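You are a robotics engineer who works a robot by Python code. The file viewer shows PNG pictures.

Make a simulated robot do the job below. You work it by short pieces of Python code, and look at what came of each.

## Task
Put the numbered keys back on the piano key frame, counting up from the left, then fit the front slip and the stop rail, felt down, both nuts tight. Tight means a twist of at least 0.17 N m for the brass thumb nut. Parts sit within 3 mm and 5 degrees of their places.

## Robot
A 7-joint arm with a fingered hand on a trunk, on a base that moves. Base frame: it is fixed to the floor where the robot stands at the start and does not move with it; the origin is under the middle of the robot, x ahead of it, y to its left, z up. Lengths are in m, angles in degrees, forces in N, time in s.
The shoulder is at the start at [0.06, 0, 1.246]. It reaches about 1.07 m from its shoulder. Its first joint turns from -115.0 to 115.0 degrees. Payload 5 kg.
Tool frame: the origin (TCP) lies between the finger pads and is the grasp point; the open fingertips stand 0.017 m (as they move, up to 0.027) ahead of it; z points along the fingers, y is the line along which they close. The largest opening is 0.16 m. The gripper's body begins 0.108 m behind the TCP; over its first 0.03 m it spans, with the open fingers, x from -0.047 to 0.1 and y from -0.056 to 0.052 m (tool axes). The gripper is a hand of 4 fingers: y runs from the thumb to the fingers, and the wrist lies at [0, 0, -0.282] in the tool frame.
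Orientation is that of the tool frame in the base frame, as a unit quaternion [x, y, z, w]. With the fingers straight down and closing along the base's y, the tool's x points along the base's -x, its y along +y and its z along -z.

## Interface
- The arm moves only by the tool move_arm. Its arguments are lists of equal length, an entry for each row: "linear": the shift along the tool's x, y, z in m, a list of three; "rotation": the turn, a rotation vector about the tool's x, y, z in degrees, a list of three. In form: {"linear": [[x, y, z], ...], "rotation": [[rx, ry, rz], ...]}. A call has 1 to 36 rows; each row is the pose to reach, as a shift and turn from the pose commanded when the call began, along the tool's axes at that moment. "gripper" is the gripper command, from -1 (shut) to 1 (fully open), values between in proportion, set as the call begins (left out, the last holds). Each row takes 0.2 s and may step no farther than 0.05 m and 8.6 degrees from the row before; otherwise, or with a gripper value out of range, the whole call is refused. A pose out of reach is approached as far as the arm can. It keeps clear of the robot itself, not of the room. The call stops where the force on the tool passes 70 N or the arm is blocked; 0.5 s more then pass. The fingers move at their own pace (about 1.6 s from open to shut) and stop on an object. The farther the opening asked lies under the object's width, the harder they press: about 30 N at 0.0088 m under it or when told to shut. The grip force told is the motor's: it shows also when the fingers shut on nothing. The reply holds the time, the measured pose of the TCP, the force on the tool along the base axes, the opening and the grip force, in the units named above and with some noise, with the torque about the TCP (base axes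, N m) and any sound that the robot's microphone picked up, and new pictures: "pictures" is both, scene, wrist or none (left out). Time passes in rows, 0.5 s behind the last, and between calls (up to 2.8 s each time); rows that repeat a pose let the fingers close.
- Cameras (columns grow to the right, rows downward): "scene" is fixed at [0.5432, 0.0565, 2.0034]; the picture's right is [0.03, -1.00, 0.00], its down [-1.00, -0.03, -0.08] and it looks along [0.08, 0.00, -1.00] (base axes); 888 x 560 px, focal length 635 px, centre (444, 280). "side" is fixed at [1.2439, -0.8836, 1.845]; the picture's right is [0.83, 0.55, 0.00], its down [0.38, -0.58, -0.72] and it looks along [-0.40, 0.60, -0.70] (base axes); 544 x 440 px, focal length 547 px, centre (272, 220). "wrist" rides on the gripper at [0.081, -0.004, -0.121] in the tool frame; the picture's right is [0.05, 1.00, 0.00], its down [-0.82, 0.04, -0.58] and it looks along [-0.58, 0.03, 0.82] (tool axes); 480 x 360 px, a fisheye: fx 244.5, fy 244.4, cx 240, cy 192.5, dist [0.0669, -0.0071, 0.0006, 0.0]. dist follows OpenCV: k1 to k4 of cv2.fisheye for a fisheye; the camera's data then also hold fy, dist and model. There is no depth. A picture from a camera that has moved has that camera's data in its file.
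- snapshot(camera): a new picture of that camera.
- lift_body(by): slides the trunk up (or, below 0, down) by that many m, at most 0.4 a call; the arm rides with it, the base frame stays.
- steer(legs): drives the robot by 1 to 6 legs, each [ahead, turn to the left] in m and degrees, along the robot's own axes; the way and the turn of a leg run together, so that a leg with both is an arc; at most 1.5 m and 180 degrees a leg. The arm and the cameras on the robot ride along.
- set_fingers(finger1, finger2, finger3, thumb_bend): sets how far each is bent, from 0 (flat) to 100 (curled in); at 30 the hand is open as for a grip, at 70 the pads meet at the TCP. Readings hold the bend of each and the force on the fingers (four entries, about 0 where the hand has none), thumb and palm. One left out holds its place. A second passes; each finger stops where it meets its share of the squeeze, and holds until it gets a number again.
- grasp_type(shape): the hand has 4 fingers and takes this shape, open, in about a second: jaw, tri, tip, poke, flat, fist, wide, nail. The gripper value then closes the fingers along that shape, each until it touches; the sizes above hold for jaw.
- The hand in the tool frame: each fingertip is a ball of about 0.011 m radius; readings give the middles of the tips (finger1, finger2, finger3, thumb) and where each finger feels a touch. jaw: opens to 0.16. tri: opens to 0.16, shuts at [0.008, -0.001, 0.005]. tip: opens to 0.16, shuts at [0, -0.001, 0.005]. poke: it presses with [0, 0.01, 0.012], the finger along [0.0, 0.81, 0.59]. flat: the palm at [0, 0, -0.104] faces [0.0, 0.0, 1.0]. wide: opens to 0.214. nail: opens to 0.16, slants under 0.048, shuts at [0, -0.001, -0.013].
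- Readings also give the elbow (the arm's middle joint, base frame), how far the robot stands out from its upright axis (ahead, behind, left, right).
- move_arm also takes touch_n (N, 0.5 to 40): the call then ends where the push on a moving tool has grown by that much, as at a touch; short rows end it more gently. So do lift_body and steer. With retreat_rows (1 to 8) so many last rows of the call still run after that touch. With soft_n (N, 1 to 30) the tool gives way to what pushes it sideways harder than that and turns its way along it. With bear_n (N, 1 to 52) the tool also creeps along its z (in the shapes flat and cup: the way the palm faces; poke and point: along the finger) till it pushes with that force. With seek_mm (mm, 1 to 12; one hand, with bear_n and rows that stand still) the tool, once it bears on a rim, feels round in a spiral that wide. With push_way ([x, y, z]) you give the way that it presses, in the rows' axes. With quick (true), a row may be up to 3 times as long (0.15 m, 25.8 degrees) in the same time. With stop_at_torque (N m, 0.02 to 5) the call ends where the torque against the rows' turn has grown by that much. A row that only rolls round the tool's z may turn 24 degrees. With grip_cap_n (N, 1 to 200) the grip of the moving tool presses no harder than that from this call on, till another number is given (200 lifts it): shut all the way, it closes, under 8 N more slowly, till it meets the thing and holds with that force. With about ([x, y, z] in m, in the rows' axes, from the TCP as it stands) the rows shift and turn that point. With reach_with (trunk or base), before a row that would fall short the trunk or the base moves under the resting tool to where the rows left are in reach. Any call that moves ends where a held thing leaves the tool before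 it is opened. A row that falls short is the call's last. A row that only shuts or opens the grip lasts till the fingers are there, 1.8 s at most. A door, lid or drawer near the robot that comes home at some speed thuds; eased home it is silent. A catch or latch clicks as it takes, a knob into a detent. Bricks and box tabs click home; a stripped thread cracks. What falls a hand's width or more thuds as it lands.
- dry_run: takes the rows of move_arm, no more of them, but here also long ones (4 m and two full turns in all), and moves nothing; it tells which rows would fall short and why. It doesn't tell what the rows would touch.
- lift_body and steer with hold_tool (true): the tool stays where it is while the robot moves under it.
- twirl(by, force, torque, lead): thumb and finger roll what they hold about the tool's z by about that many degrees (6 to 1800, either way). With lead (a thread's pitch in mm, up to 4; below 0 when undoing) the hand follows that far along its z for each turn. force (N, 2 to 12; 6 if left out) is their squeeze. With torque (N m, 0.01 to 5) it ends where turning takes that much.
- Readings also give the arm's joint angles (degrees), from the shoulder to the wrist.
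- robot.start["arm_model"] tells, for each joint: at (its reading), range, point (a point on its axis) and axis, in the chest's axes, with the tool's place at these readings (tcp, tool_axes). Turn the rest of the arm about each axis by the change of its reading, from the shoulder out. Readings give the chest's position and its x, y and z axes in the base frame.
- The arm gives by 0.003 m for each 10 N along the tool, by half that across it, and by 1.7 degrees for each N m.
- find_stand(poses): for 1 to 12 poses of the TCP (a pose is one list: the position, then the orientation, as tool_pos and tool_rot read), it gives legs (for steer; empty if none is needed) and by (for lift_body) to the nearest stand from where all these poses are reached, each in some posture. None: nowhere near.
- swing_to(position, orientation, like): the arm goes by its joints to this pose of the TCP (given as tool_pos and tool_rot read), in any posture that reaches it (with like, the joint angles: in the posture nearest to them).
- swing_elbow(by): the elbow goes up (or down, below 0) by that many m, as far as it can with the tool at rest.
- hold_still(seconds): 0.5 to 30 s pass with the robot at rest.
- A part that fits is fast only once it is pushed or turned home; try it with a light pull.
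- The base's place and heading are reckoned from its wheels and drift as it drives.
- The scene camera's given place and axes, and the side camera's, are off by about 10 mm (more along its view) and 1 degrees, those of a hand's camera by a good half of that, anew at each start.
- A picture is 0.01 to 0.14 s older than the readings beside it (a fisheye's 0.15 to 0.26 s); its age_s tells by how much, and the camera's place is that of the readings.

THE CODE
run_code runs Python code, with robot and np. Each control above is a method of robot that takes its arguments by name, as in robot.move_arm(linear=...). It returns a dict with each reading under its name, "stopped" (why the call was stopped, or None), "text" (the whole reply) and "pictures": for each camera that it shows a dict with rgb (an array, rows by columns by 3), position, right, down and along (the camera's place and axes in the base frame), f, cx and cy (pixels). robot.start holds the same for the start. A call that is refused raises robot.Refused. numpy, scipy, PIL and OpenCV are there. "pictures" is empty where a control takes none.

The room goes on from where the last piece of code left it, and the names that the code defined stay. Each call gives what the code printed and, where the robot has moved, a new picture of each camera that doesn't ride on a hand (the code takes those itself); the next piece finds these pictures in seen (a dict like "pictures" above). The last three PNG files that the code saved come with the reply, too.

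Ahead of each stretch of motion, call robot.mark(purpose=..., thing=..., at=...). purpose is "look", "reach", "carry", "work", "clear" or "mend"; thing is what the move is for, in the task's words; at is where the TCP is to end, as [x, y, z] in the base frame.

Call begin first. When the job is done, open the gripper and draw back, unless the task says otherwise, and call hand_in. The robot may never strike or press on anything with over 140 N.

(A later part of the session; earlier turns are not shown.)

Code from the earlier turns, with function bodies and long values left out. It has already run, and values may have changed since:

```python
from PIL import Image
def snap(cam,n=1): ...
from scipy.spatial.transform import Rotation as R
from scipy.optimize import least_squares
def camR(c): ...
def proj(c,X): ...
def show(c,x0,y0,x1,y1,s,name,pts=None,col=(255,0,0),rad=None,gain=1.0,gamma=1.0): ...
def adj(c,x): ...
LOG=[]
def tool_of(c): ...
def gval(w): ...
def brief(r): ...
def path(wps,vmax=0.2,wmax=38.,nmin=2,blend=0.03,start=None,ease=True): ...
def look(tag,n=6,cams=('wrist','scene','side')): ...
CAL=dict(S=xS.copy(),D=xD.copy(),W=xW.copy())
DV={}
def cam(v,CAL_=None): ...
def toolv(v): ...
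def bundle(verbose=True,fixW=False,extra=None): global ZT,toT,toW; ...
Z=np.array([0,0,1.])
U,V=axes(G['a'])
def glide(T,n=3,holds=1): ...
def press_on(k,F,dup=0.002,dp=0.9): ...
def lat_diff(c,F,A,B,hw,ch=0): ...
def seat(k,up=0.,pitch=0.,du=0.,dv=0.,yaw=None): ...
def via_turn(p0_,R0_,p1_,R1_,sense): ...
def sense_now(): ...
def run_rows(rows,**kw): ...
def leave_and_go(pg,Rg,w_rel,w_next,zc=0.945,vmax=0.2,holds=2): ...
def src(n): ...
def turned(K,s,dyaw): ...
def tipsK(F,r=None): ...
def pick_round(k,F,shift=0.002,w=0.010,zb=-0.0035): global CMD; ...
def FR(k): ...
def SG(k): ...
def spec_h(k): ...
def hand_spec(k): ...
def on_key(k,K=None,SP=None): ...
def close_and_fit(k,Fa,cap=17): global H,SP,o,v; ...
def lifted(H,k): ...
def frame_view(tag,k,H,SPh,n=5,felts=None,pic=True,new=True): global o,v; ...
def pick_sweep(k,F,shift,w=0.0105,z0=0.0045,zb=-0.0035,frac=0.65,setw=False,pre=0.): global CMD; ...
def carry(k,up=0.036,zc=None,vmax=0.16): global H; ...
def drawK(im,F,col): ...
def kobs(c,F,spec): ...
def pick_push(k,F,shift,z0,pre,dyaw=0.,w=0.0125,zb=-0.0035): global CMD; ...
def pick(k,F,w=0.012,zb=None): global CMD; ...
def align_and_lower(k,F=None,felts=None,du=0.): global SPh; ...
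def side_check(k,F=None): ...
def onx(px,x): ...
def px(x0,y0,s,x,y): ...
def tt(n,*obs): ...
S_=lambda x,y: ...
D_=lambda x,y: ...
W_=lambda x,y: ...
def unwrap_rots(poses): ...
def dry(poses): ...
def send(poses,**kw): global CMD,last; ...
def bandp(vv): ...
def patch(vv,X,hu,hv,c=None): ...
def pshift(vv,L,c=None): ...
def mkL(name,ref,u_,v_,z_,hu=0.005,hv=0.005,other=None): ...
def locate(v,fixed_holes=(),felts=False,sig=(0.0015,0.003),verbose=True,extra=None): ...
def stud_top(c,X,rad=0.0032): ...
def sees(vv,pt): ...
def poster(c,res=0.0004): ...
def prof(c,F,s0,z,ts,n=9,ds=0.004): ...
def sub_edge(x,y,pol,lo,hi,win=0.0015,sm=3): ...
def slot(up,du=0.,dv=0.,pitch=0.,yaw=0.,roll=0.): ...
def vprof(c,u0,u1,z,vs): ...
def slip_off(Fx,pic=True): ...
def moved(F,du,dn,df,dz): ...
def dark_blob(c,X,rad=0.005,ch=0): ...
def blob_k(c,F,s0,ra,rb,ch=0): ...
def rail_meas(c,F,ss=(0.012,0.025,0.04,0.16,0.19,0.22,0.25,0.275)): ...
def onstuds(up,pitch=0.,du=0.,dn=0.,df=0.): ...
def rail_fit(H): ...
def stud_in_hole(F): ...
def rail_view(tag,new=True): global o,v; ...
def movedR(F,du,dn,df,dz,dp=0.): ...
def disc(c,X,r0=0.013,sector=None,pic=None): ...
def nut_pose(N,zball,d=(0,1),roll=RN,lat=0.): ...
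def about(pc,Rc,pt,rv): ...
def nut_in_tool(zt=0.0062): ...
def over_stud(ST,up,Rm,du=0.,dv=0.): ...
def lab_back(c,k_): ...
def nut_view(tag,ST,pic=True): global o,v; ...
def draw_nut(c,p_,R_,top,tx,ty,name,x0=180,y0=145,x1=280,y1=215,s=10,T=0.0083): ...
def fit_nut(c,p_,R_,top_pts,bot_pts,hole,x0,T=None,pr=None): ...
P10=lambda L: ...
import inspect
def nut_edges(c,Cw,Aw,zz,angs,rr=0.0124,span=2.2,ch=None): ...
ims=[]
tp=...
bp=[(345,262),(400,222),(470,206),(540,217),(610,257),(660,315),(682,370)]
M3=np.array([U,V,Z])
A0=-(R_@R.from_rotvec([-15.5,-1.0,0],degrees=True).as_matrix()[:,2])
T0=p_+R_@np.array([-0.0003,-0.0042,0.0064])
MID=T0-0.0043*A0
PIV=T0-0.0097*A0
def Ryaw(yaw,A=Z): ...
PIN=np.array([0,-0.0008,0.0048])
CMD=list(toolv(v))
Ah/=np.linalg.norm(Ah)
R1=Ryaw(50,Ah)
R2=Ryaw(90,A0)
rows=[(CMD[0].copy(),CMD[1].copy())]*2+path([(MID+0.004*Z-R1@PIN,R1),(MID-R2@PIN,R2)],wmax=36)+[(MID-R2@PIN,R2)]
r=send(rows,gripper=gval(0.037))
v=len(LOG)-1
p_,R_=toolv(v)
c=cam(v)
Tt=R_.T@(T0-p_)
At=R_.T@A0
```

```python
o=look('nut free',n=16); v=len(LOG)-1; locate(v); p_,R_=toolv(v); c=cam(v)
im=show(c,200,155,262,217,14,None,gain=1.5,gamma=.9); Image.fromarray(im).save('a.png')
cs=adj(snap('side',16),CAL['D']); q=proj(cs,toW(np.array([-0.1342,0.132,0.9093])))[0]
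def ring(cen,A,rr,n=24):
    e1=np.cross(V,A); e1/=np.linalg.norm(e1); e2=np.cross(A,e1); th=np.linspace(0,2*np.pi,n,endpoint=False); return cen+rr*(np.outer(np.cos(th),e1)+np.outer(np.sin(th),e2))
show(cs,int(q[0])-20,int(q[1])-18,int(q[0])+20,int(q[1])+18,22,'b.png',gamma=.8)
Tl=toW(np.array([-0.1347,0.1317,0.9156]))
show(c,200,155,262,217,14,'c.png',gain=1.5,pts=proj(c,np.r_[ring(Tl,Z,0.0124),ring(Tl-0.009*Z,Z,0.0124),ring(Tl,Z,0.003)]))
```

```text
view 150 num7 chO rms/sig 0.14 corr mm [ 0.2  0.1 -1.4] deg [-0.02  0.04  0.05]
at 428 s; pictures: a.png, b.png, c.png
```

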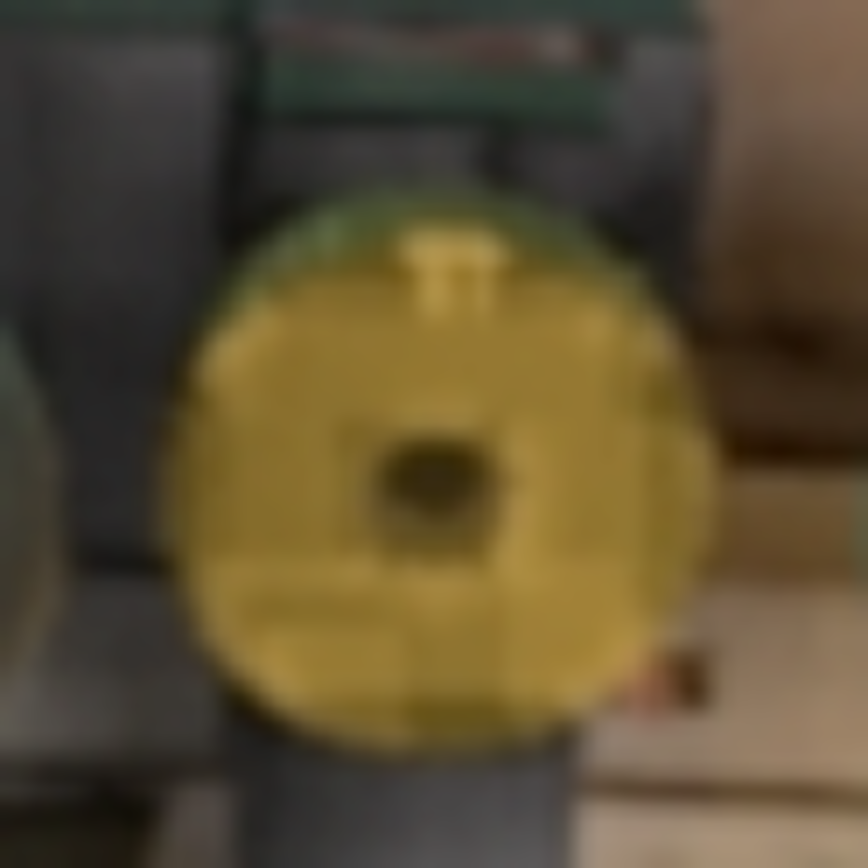

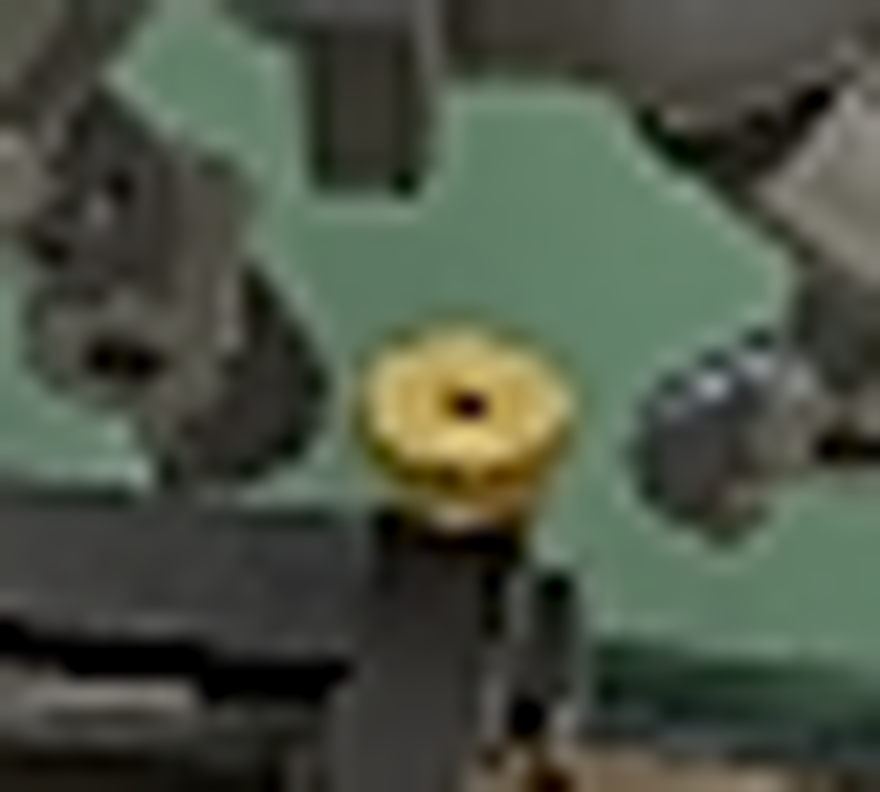

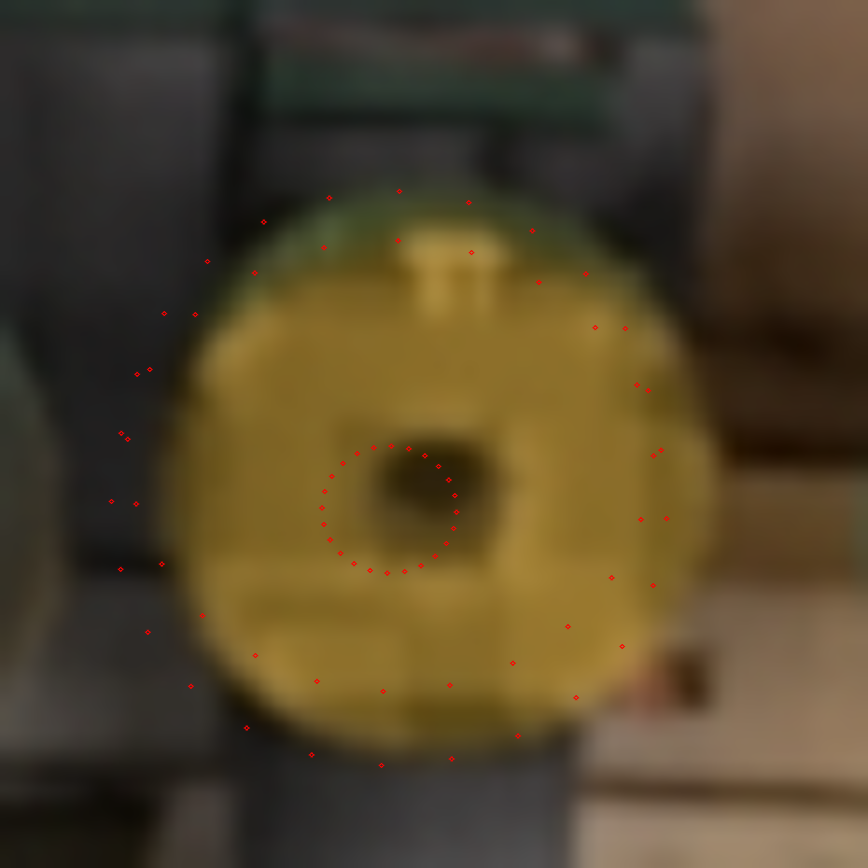

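```python
def ray(c,uv):
    s=least_squares(lambda x:proj(c,c['position']+camR(c)@np.r_[x,1.])[0]-uv,[0.,0.]); d=camR(c)@np.r_[s.x,1.]; return d/np.linalg.norm(d)
def hit(c,uv,z): d=ray(c,np.array(uv,float)); return c['position']+d*(z-c['position'][2])/d[2]
Tn=hit(c,(230.8,190.3),0.9156); print(np.round(toT(Tn),4),np.round(R_.T@(Tn-p_)*1000,1))
CMD=list(toolv(v)); R90=Ryaw(90); pg=Tn-0.0042*Z-R90@np.array([0,-0.001,0.0050])
rows=path([(pg,R90)],wmax=25)+[(pg,R90)]
robot.mark(purpose='reach',thing='first thumb nut',at=[float(a) for a in pg])
r=send(rows); print(len(rows),brief(r),r['fingertips'],r['joint angles'])
o=look('round level nut',n=12); v=len(LOG)-1; locate(v); p_,R_=toolv(v); c=cam(v)
print(np.round(toT(p_),4),np.round(toT(pg),4),np.round(M3@R_,3))
draw_nut(c,p_,R_,(0,-0.001,0.0008),0,0,'a.png',185,155,285,225,T=0.009)
cs=adj(snap('side',16),CAL['D']); show(cs,int(q[0])-20,int(q[1])-18,int(q[0])+20,int(q[1])+18,22,'b.png',gamma=.8)
```

```text
[-0.1352  0.1339  0.9156] [ 2.7 -0.6  1.2]
7 t=429.9 stop=None F=[0.3, -0.1, 0.5] T=[0.01, 0.0, 0.03] w=0.0371 gf=0.0 ff=[0.0, 0.1, 0.1, 0.1, 0.0, 0.0] [[0.0295, 0.1247, -0.0156], [-0.0001, 0.029, 0.0071], [-0.0298, 0.1246, -0.0155], [0.0002, -0.0306, 0.0041]] [-42.4, 49.2, -38.7, 106.3, 32.9, 48.0, -33.7]
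view 151 railB chO rms/sig 0.39 corr mm [-0.2  0.3 -2.5] deg [-0.01  0.06  0.05]
[-0.1366  0.1344  0.9144] [-0.1352  0.1349  0.9164] [[-1.    -0.005  0.004]
 [-0.005  1.     0.003]
 [-0.004  0.003 -1.   ]]
at 430 s; pictures: scene, side, a.png, b.png
```

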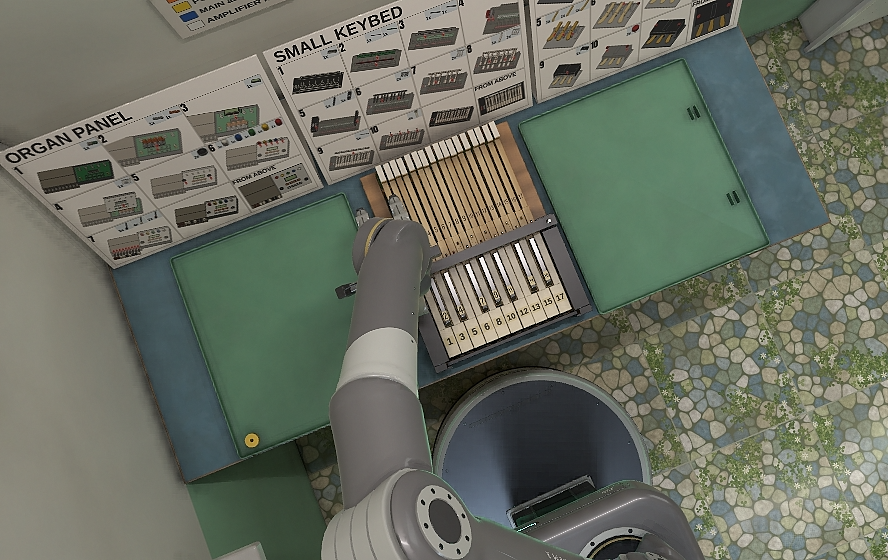

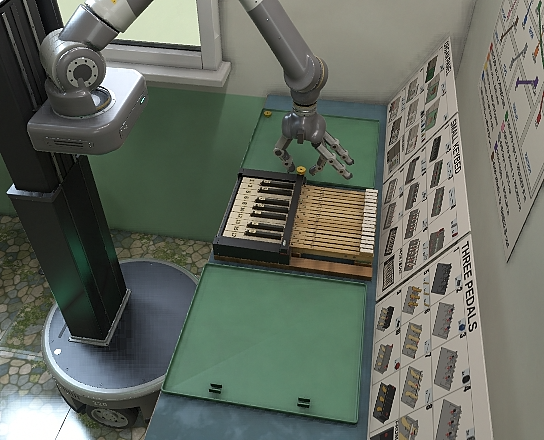

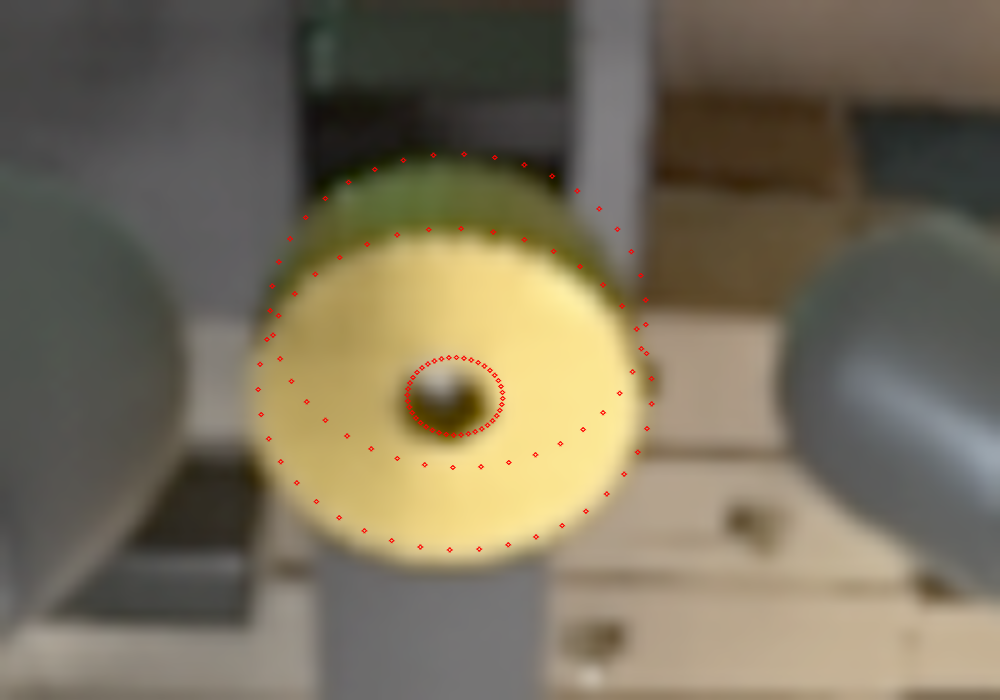

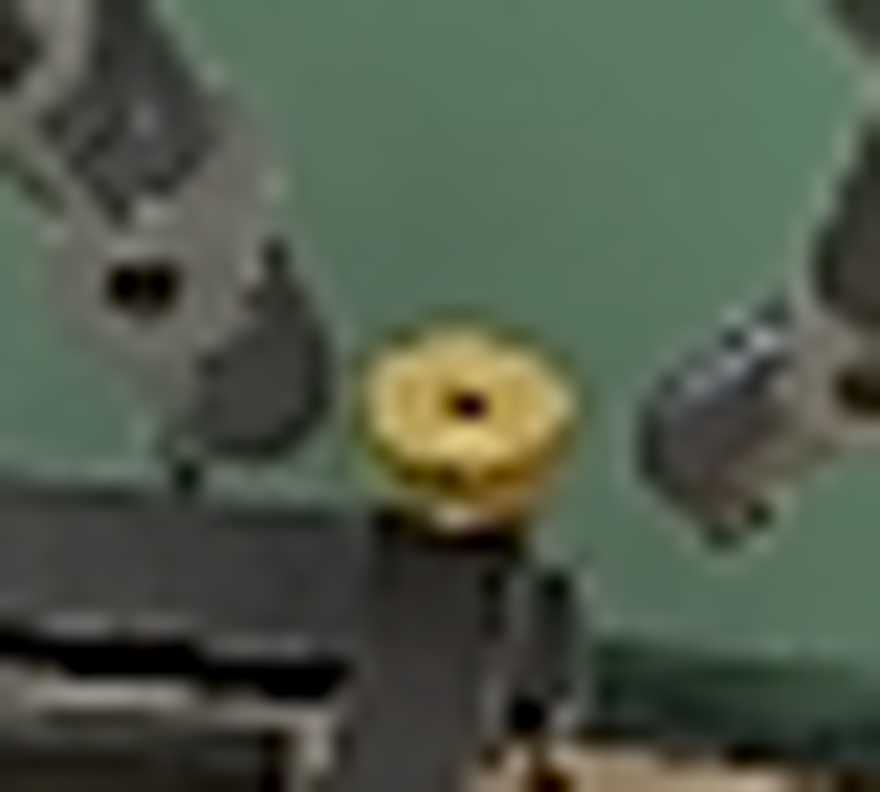

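```python
CMD=list(toolv(v)); pg=CMD[0]+CMD[1]@np.array([-0.0005,-0.0015,0.])
r=send(glide((pg,CMD[1]),2,0),gripper=gval(0.030)); print(brief(r),r['fingertips'])
o=look('centred on nut',n=10); v=len(LOG)-1; locate(v); p_,R_=toolv(v); c=cam(v)
draw_nut(c,p_,R_,(0,-0.0005,0.0006),0,0,'a.png',185,155,285,225,T=0.009)
cs=adj(snap('side',16),CAL['D']); SIDE0=cs
robot.mark(purpose='work',thing='first thumb nut',at=[float(a) for a in pg-0.001*Z])
r=robot.twirl(by=360,force=4,torque=0.1,lead=1.0); last=dict(r); print(r['text'])
o=look('nut turned once',n=10); v=len(LOG)-1; locate(v); p_,R_=toolv(v); c=cam(v)
draw_nut(c,p_,R_,(0,-0.0005,0.0006),0,0,'b.png',185,155,285,225,T=0.009)
cs=adj(snap('side',16),CAL['D']); show(cs,int(q[0])-20,int(q[1])-18,int(q[0])+20,int(q[1])+18,22,'c.png',gamma=.8)
```

```text
t=431.2 stop=None F=[1.1, 0.5, -0.6] T=[-0.01, 0.04, -0.05] w=0.0300 gf=0.1 ff=[0.1, 0.0, 0.1, 0.0, 0.1, 0.0] [[0.03, 0.1223, -0.0118], [-0.0005, 0.0244, 0.0059], [-0.0303, 0.1222, -0.0115], [0.0005, -0.0276, 0.0037]]
view 152 railB rms/sig 0.15 corr mm [-1.   0.1 -1. ] deg [-0.    0.06  0.  ]
time_s: 450.8
tool_pos: [0.6572, 0.1224, 0.915]
tool_rot: [0.834, -0.552, 0.004, -0.001]
contact_force: [-0.5, -0.3, 0.0]
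mean force: [0.04, -0.17, 0.15]
wrist_torque: [-0.01, 0.01, 0.02]
grip_width: 0.0271
gripper_force: 0.1
shape: tip
bend: [2.0, 63.0, 2.0, 63.0]
finger forces: [0.0, 0.0, 0.0, 0.0, 0.1, 0.0]
fingertips: [[0.0306, 0.123, -0.0129], [0.0, 0.0237, 0.0059], [-0.03, 0.1231, -0.0138], [-0.0006, -0.0273, 0.0038]]
joint angles: [-58.9, 66.6, -64.0, 106.9, 53.0, 69.9, 125.0]
elbow: [0.3082, 0.1661, 1.3829]
trunk travel left (down, up): [-0.854, 0.136]
robot x, y, heading: [0.1787, -0.2201, 25.0]
stands out: [0.656, 0.302, 0.381, 0.345]
chest position: [0.1791, -0.2189, 1.2448]
chest axes: [[0.9059, 0.4235, -0.0001], [-0.4235, 0.9059, -0.0002], [0.0, 0.0002, 1.0]]
fingers rolled: 360.0
strokes: 3
view 153 railB rms/sig 0.09 corr mm [ 0.5  0.7 -0.1] deg [ 0.02 -0.01 -0.01]
at 451 s; pictures: scene, side, a.png, b.png, c.png
```

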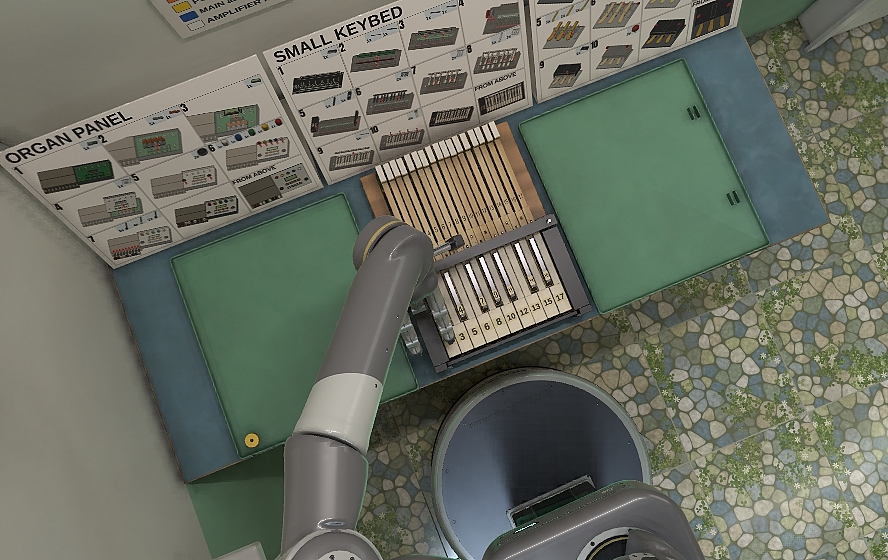

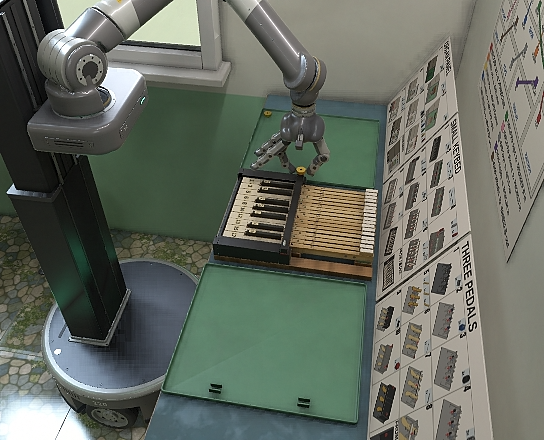

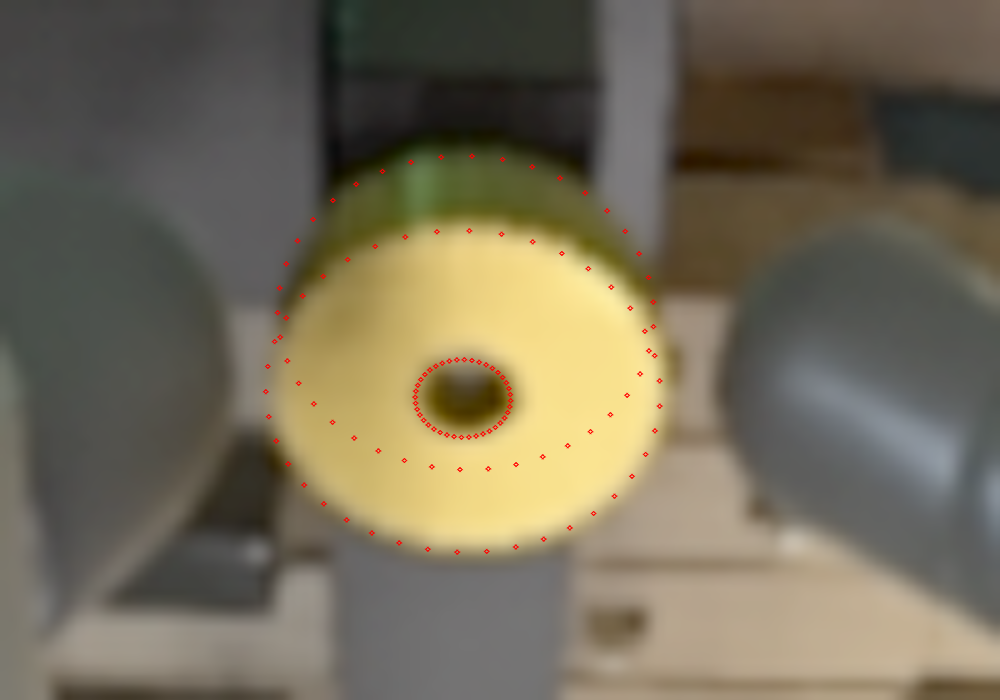

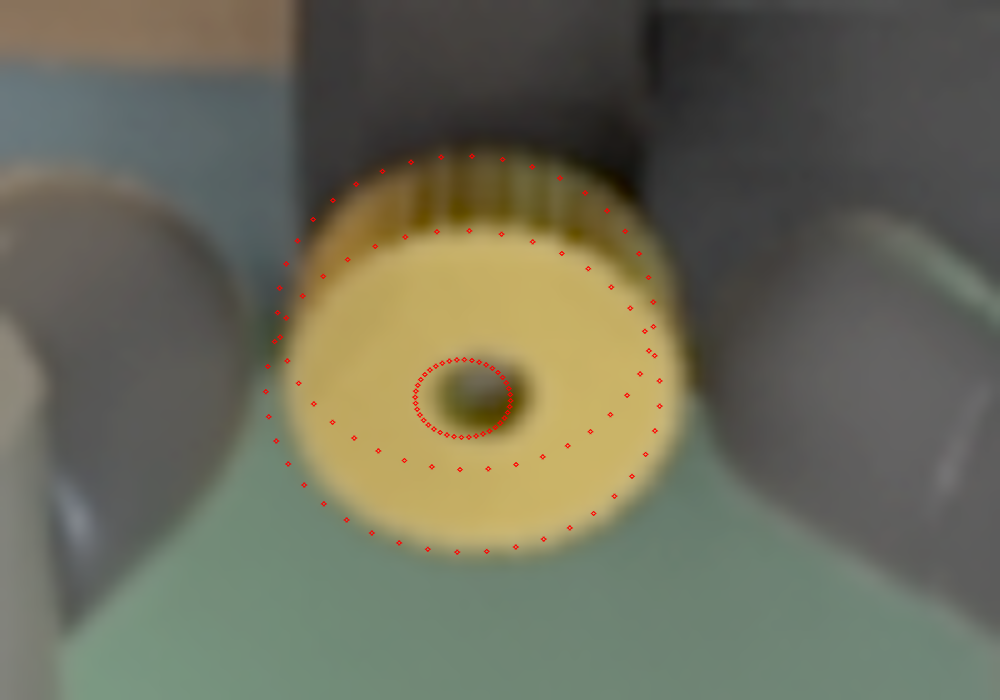

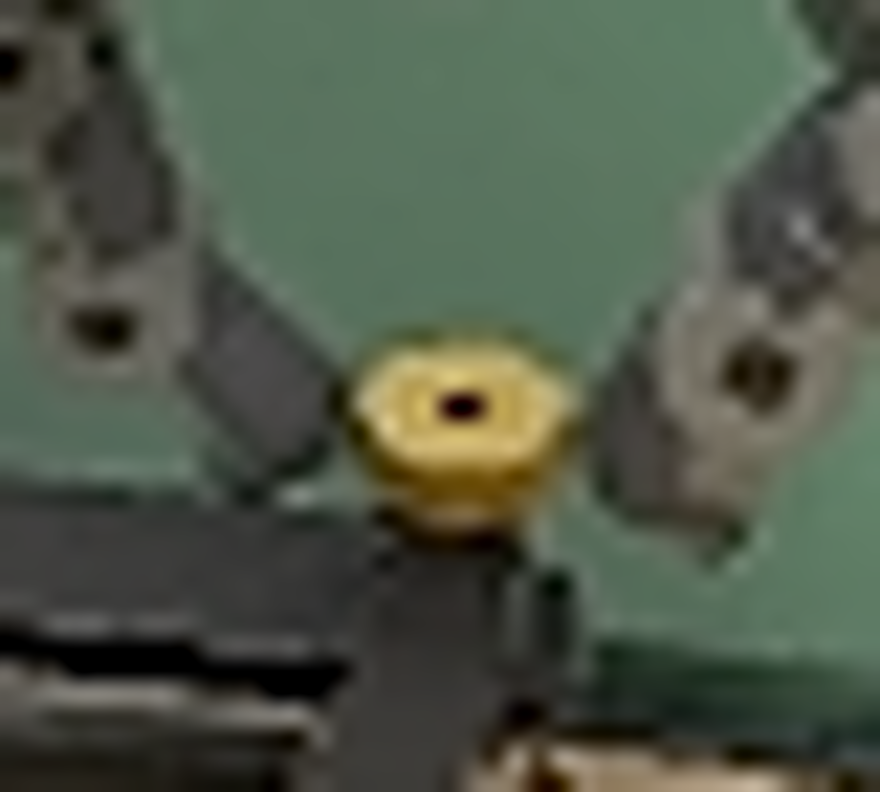

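```python
for i in (150,151,152,153): print(i,LOG[i]['r']['tool_pos'],np.round(toT(tool_of(adj(LOG[i]['wrist'],CAL['W']))[0])*1000,1),np.round(toT(toolv(i)[0])*1000,1))
def yellow_c(c,q,h=9):
    x0,y0=int(q[0])-h,int(q[1])-h; im=c['rgb'][y0:y0+2*h,x0:x0+2*h].astype(float); w=np.clip(im[...,0]-130,0,None)*(im[...,0]>im[...,2]+35); yy,xx=np.mgrid[:2*h,:2*h]
    w[yy>h+3]=0
    return np.array([(w*xx).sum(),(w*yy).sum()])/w.sum()+[x0,y0]
cs=adj(snap('side',30),CAL['D'])
print(yellow_c(SIDE0,q),yellow_c(cs,q),'px per mm down',proj(cs,[Tl-0.001*Z])[0]-proj(cs,[Tl])[0])
a=show(SIDE0,int(q[0])-10,int(q[1])-10,int(q[0])+10,int(q[1])+10,28,None); b=show(cs,int(q[0])-10,int(q[1])-10,int(q[0])+10,int(q[1])+10,28,None)
Image.fromarray(np.hstack([a,b])).save('a.png')
show(cam(v),0,0,480,360,2,'b.png',gamma=.8)
print(robot.start['arm_model'])
```

```text
150 [0.6575, 0.1203, 0.916] [-140.3  139.   923.5] [-132.2  134.4  916. ]
151 [0.6569, 0.1237, 0.9168] [-145.6  138.7  920.6] [-136.6  134.4  914.4]
152 [0.6562, 0.1222, 0.9157] [-144.1  137.3  920. ] [-136.   132.7  915.4]
153 [0.6572, 0.1224, 0.915] [-123.8  127.5  919.5] [-132.5  133.1  915.7]
[300.6803 169.0166] [300.4672 169.1357] px per mm down [-0.012   0.2906]
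{'at': [13.93, 20.3, -9.03, 115.91, -9.0, 51.38, -129.18], 'range': [[-112.0, 112.0], [-18.0, 155.0], [-147.0, 147.0], [2.0, 147.0], [-164.0, 164.0], [-164.0, 164.0], [-172.0, 172.0]], 'point': [[0.0599, 0.0, -0.0999], [0.0599, 0.0, 0.0001], [0.099, -0.0097, 0.1089], [0.2243, -0.0472, 0.3494], [0.3301, -0.0945, 0.2865], [0.4978, -0.1749, 0.0945], [0.4979, -0.1749, 0.0245]], 'axis': [[0.0, 0.0, -1.0], [0.2407, 0.9706, 0.0], [0.3367, -0.0835, 0.9379], [0.3805, 0.9232, -0.0544], [0.6276, -0.301, -0.718], [0.5473, 0.6714, -0.4996], [0.0005, 0.0004, -1.0]], 'slides': [False, False, False, False, False, False, False], 'tcp': [0.498, -0.1748, -0.1872], 'tool_axes': [[-1.0, 0.0, -0.0005], [0.0, 1.0, 0.0004], [0.0005, 0.0004, -1.0]]}
at 451 s; pictures: a.png, b.png
```

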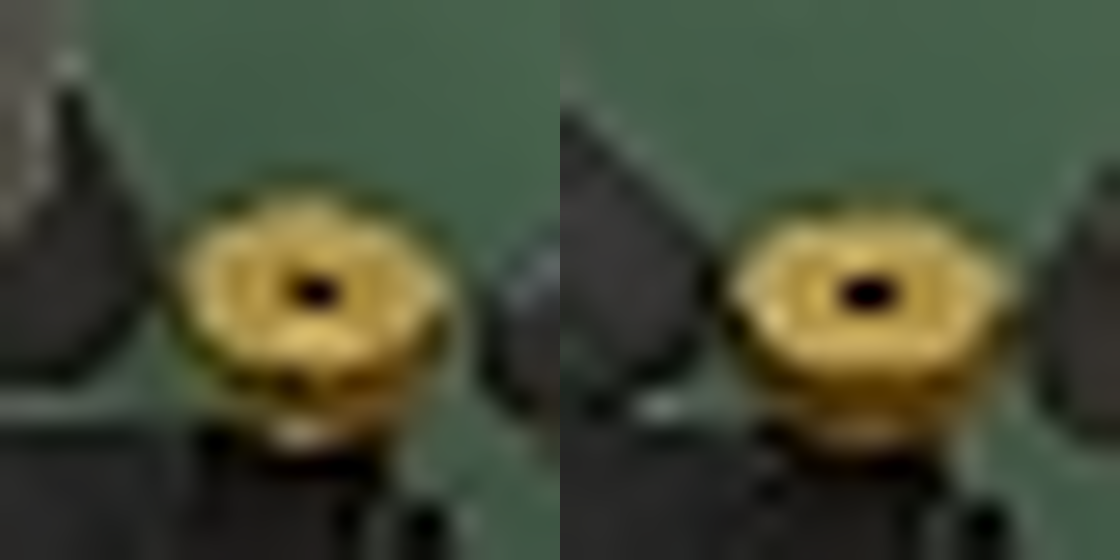

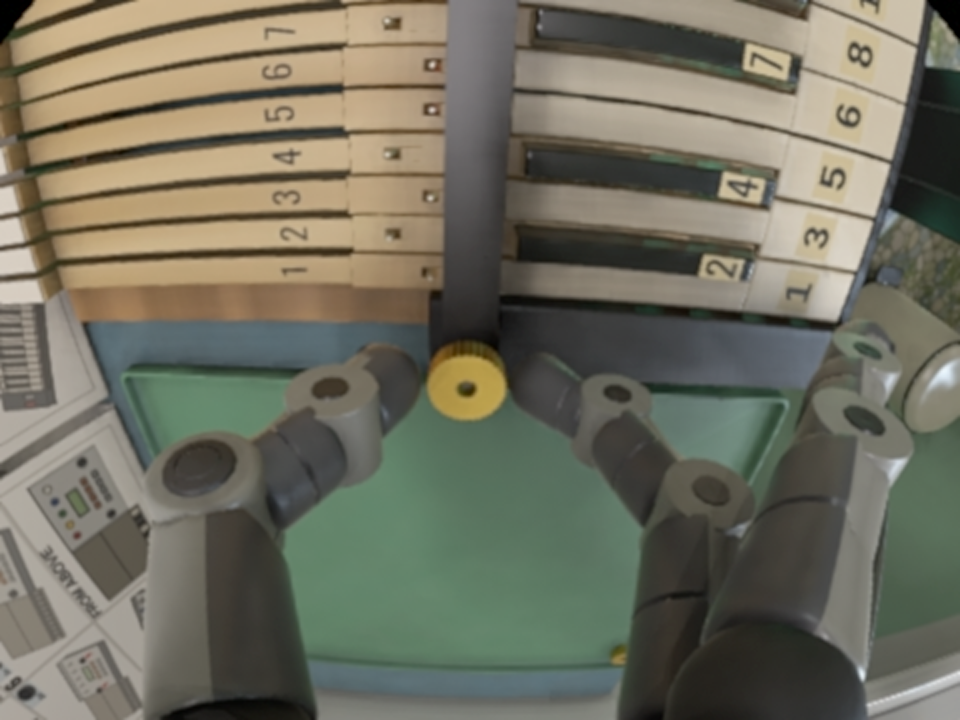

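```python
def fk(r=None):
    r=r or last; return np.array(r['tool_pos']),R.from_quat(r['tool_rot']).as_matrix()
def nut_look(tag,name='a.png',zt=0.0006):
    global o,v,c,p_,R_,cs
    o=look(tag,n=10); v=len(LOG)-1; DV.setdefault(v,np.zeros(6)); c=cam(v); p_,R_=toolv(v)
    a=draw_nut(c,p_,R_,(0,0,zt),0,0,None,190,150,280,222,T=0.009)
    cs=adj(snap('side',24),CAL['D']); b=show(cs,int(q[0])-12,int(q[1])-12,int(q[0])+12,int(q[1])+12,30,None,gamma=.8)
    Image.fromarray(np.hstack([a,b])).save(name); print('side',np.round(yellow_c(cs,q),3),'tool z',last['tool_pos'])
CMD=list(toolv(v)); r=send([(CMD[0]+0.002*Z,CMD[1])]); print(brief(r),r['tool_pos'])
r=robot.twirl(by=360,force=4,lead=1.0); last=dict(r); print(r['text'])
nut_look('nut turned twice',zt=0.0026)
```

```text
t=451.3 stop=None F=[-1.0, -0.7, -1.0] T=[0.02, 0.0, -0.01] w=0.0271 gf=0.0 ff=[0.0, 0.0, 0.0, 0.1, 0.0, 0.0] [0.6554, 0.1214, 0.917]
time_s: 478.3
tool_pos: [0.6566, 0.1224, 0.9179]
tool_rot: [0.833, -0.553, 0.005, 0.003]
contact_force: [-0.7, -0.3, -0.4]
mean force: [-0.03, -0.23, 0.22]
wrist_torque: [-0.01, 0.01, -0.01]
grip_width: 0.0283
gripper_force: 0.0
shape: tip
bend: [2.0, 63.0, 3.0, 63.0]
finger forces: [0.1, 0.0, 0.0, 0.0, 0.1, 0.1]
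fingertips: [[0.0302, 0.1236, -0.0152], [0.0, 0.0237, 0.0059], [-0.0299, 0.1222, -0.0128], [0.0002, -0.0262, 0.0039]]
joint angles: [-55.0, 60.5, -57.3, 106.5, 47.8, 62.5, 131.2]
elbow: [0.3252, 0.1446, 1.4179]
trunk travel left (down, up): [-0.854, 0.136]
robot x, y, heading: [0.1787, -0.2201, 25.0]
stands out: [0.658, 0.302, 0.354, 0.345]
chest position: [0.1791, -0.219, 1.2444]
chest axes: [[0.9059, 0.4235, -0.0001], [-0.4235, 0.9059, -0.0002], [0.0, 0.0002, 1.0]]
fingers rolled: 360.0
strokes: 3
side [300.486 169.484] tool z [0.6566, 0.1224, 0.9179]
at 478 s; pictures: scene, side, a.png
```

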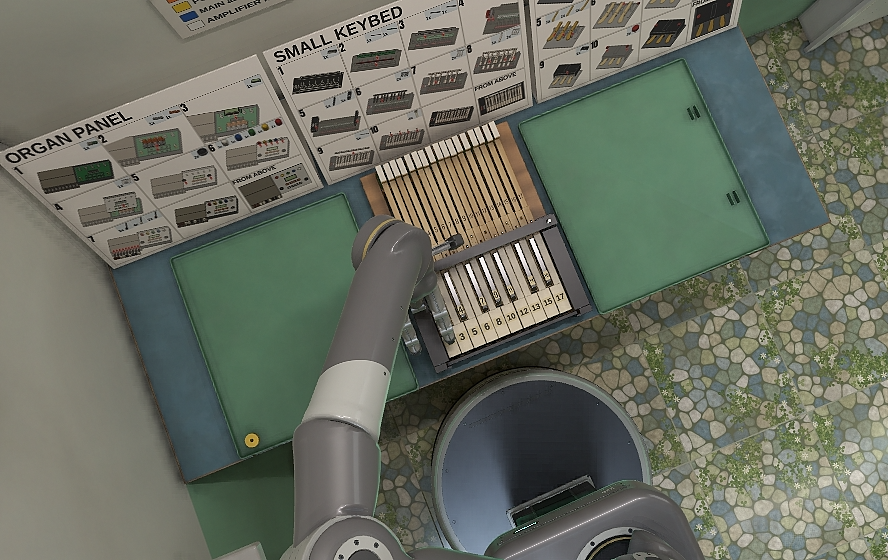

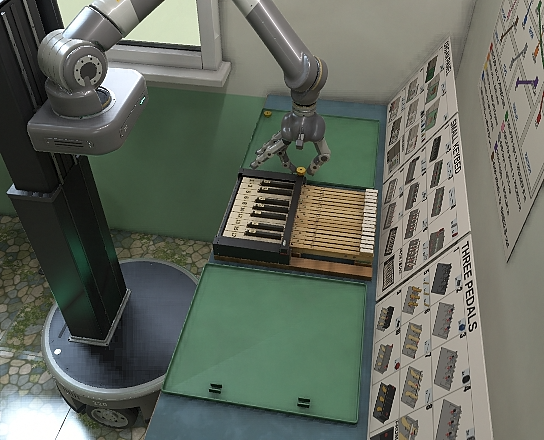

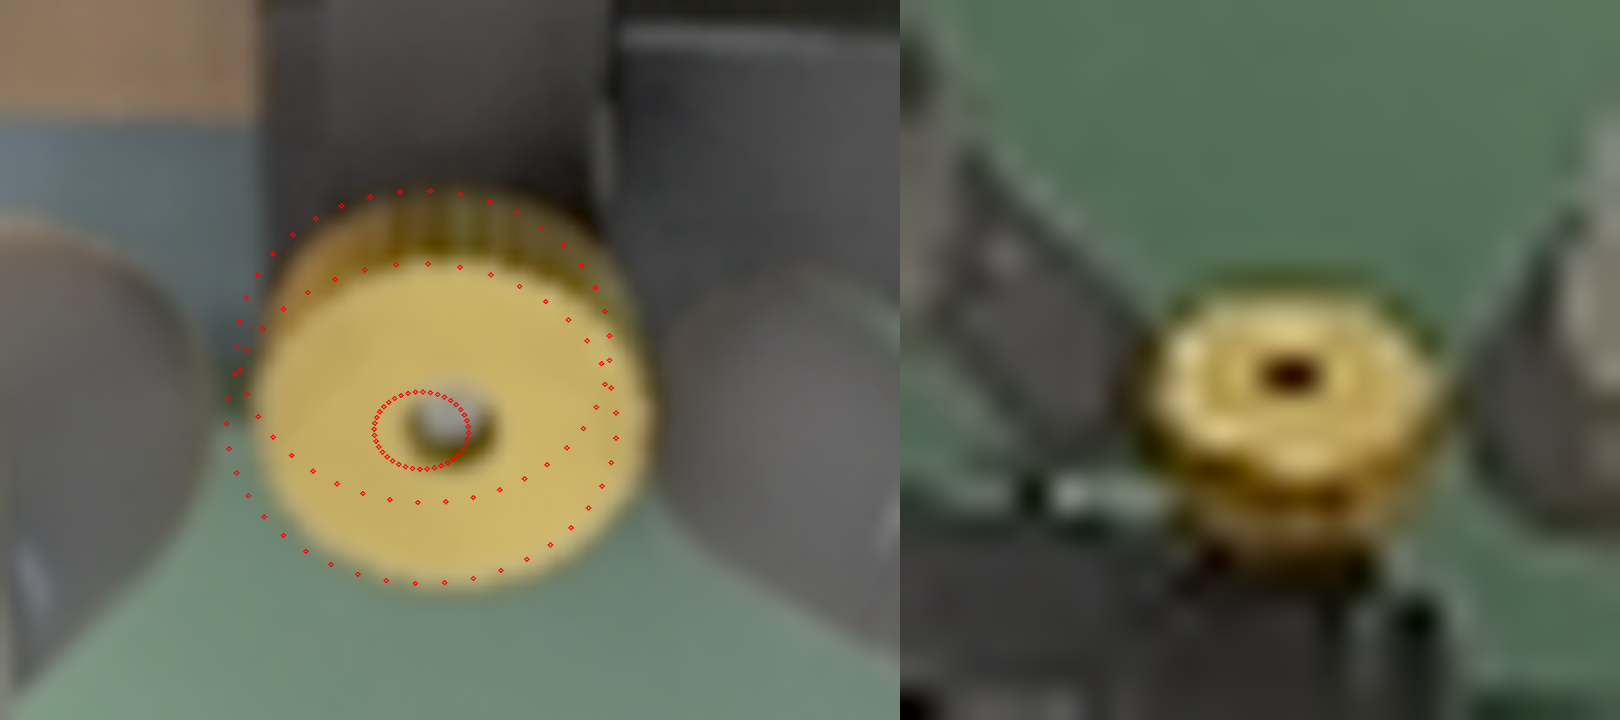

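```python
print(np.round(toT(p_)*1000,1),np.round(M3@R_,3))
def yaw_of(Rm): 
    x=Rm[:,0]; return np.degrees(np.arctan2(-x@U,-x@V))
def rolls(deg,step=24.):
    n=int(np.ceil(abs(deg)/step))+1; w=np.r_[.5,np.ones(n-2),.5]; return np.cumsum(w)/w.sum()*deg
def roll_call(deg,shift=(0,0,0),step=24.,wait=1,**kw):
    global last,CMD
    an=[0.]*wait+list(rolls(deg,step)); sh=[float(a) for a in shift]
    r=robot.move_arm(linear=[sh]*len(an),rotation=[[0,0,float(a)] for a in an],pictures='wrist',**kw); last=r
    CMD=[CMD[0]+CMD[1]@np.array(sh),CMD[1]@R.from_rotvec([0,0,deg],degrees=True).as_matrix()]
    print('%+4d'%deg,brief(r),'pos',r['tool_pos'],'yaw %.0f'%yaw_of(fk(r)[1]),'j7',r['joint angles'][6],r.get('sound',''))
    return r
CMD=list(toolv(v))
robot.mark(purpose='work',thing='first thumb nut',at=[0.6558,0.122,0.916])
r=roll_call(-288,shift=(0,0.0014,float(p_[2]-0.9162)),gripper=gval(0.034))
nut_look('wound back','a.png',zt=0.0026); print(np.round(toT(p_)*1000,1))
```

```text
[-133.2  134.2  915.4] [[ 1.    -0.011  0.008]
 [-0.011 -1.     0.001]
 [ 0.008 -0.001 -1.   ]]
-288 t=481.6 stop=None F=[-0.3, -0.6, 0.7] T=[0.03, 0.0, 0.03] w=0.0359 gf=0.1 ff=[0.0, 0.1, 0.1, 0.0, 0.0, 0.0] pos [0.6554, 0.1211, 0.9184] yaw -17 j7 -91.1 
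code172:5: RuntimeWarning: invalid value encountered in divide
  return np.array([(w*xx).sum(),(w*yy).sum()])/w.sum()+[x0,y0]
side [nan nan] tool z [0.6554, 0.1211, 0.9184]
[-133.7  131.5  917.5]
at 482 s; pictures: scene, side, a.png
```

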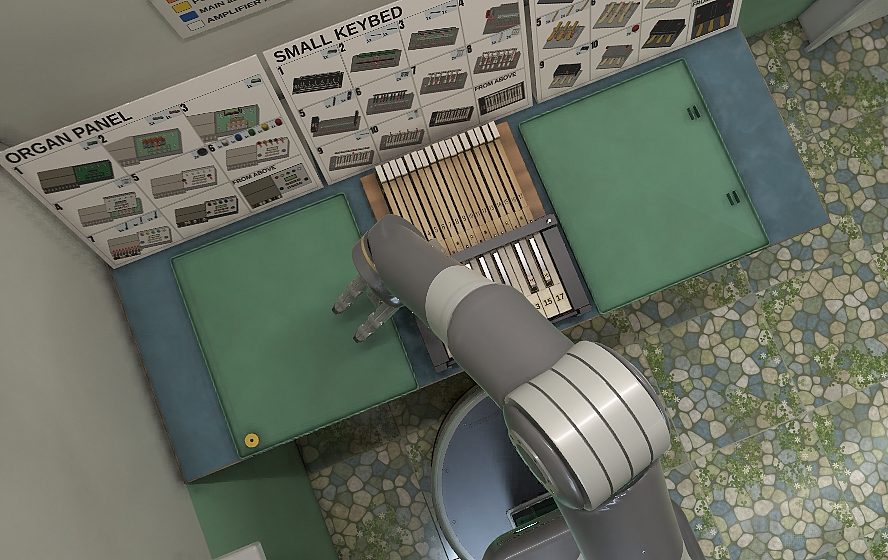

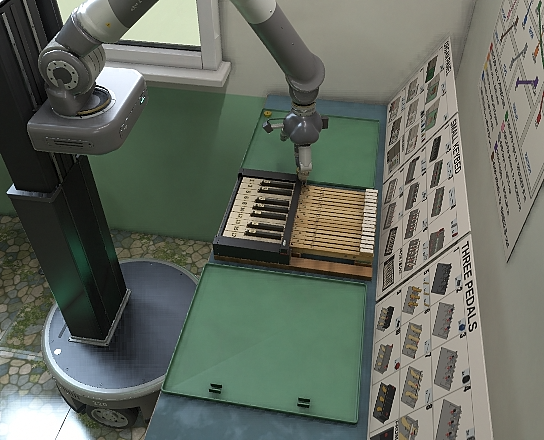

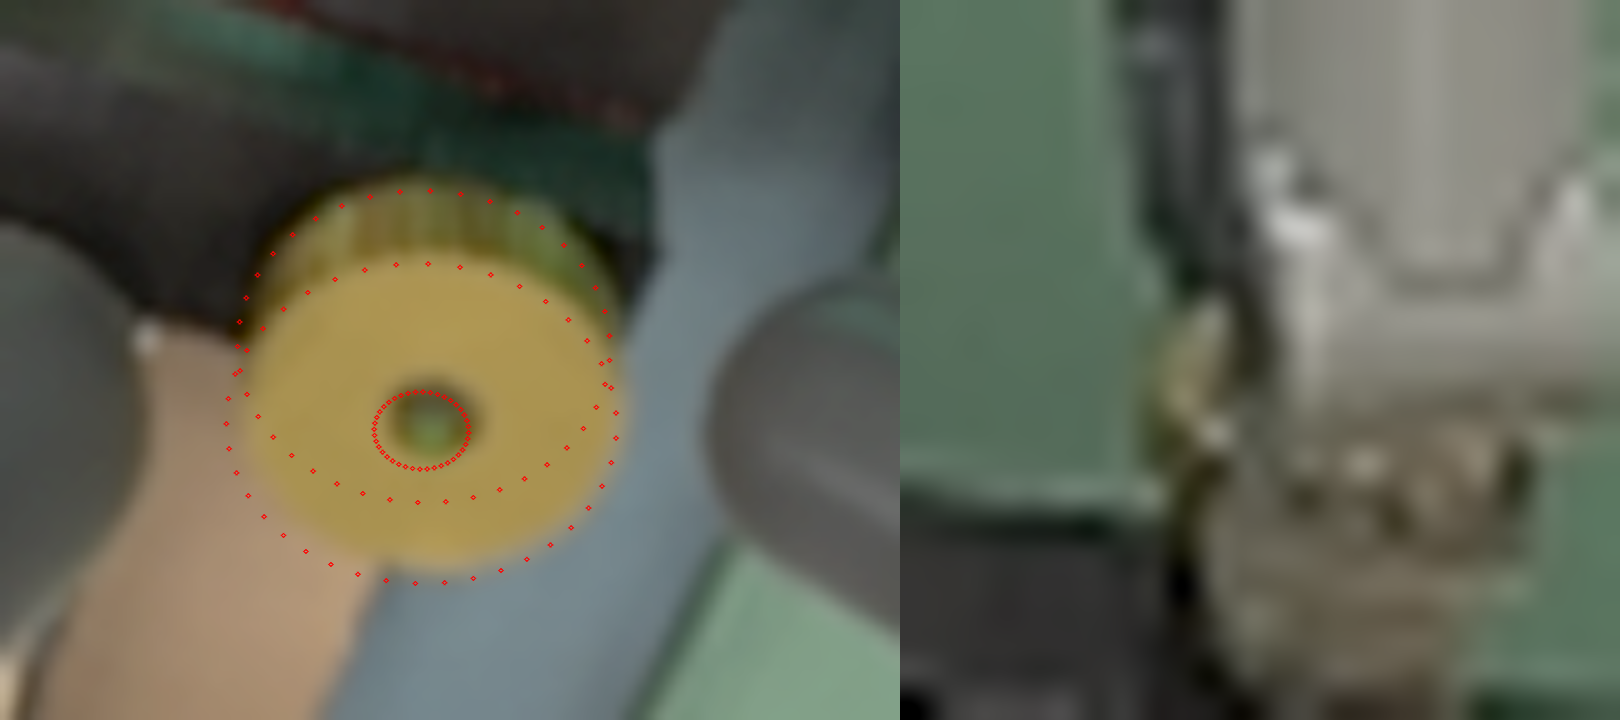

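```python
r=roll_call(288,shift=(0,0.0003,0.0017),wait=2,gripper=gval(0.012),grip_cap_n=4,stop_at_torque=0.1); print(r['text'])
nut_look('stroke 1','a.png',zt=0.0026); print(np.round(toT(p_)*1000,1))
```

```text
+288 t=485.2 stop=None F=[1.6, 1.8, 0.9] T=[-0.01, -0.04, 0.06] w=0.0214 gf=2.9 ff=[0.0, 1.9, 0.0, 0.1, 3.5, 0.2] pos [0.6549, 0.1228, 0.9153] yaw -89 j7 131.4 
time_s: 485.2
tool_pos: [0.6549, 0.1228, 0.9153]
tool_rot: [0.831, -0.556, 0.002, 0.001]
contact_force: [1.6, 1.8, 0.9]
wrist_torque: [-0.01, -0.04, 0.06]
grip_width: 0.0214
gripper_force: 2.9
shape: tip
bend: [17.0, 65.0, 19.0, 65.0]
finger forces: [0.0, 1.9, 0.0, 0.1, 3.5, 0.2]
fingertips: [[0.0301, 0.1062, -0.0008], [-0.0005, 0.0219, 0.0061], [-0.0305, 0.1048, -0.001], [-0.0003, -0.0212, 0.0035]]
touch: [-, [-0.001, 0.0112, 0.006], -, [0.0019, -0.0113, 0.0059]]
joint angles: [-54.7, 60.2, -56.8, 106.7, 48.0, 62.2, 131.4]
elbow: [0.3312, 0.1406, 1.4187]
joints allow a turn about the tool's z of: [60.0, -360.0]
trunk travel left (down, up): [-0.854, 0.136]
robot x, y, heading: [0.1787, -0.2201, 25.0]
stands out: [0.654, 0.302, 0.352, 0.345]
chest position: [0.1799, -0.2184, 1.2461]
chest axes: [[0.9059, 0.4236, -0.0002], [-0.4236, 0.9059, -0.0002], [0.0001, 0.0003, 1.0]]
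side [300.362 169.865] tool z [0.6549, 0.1228, 0.9153]
[-134.6  131.5  914.4]
at 485 s; pictures: scene, side, a.png
```

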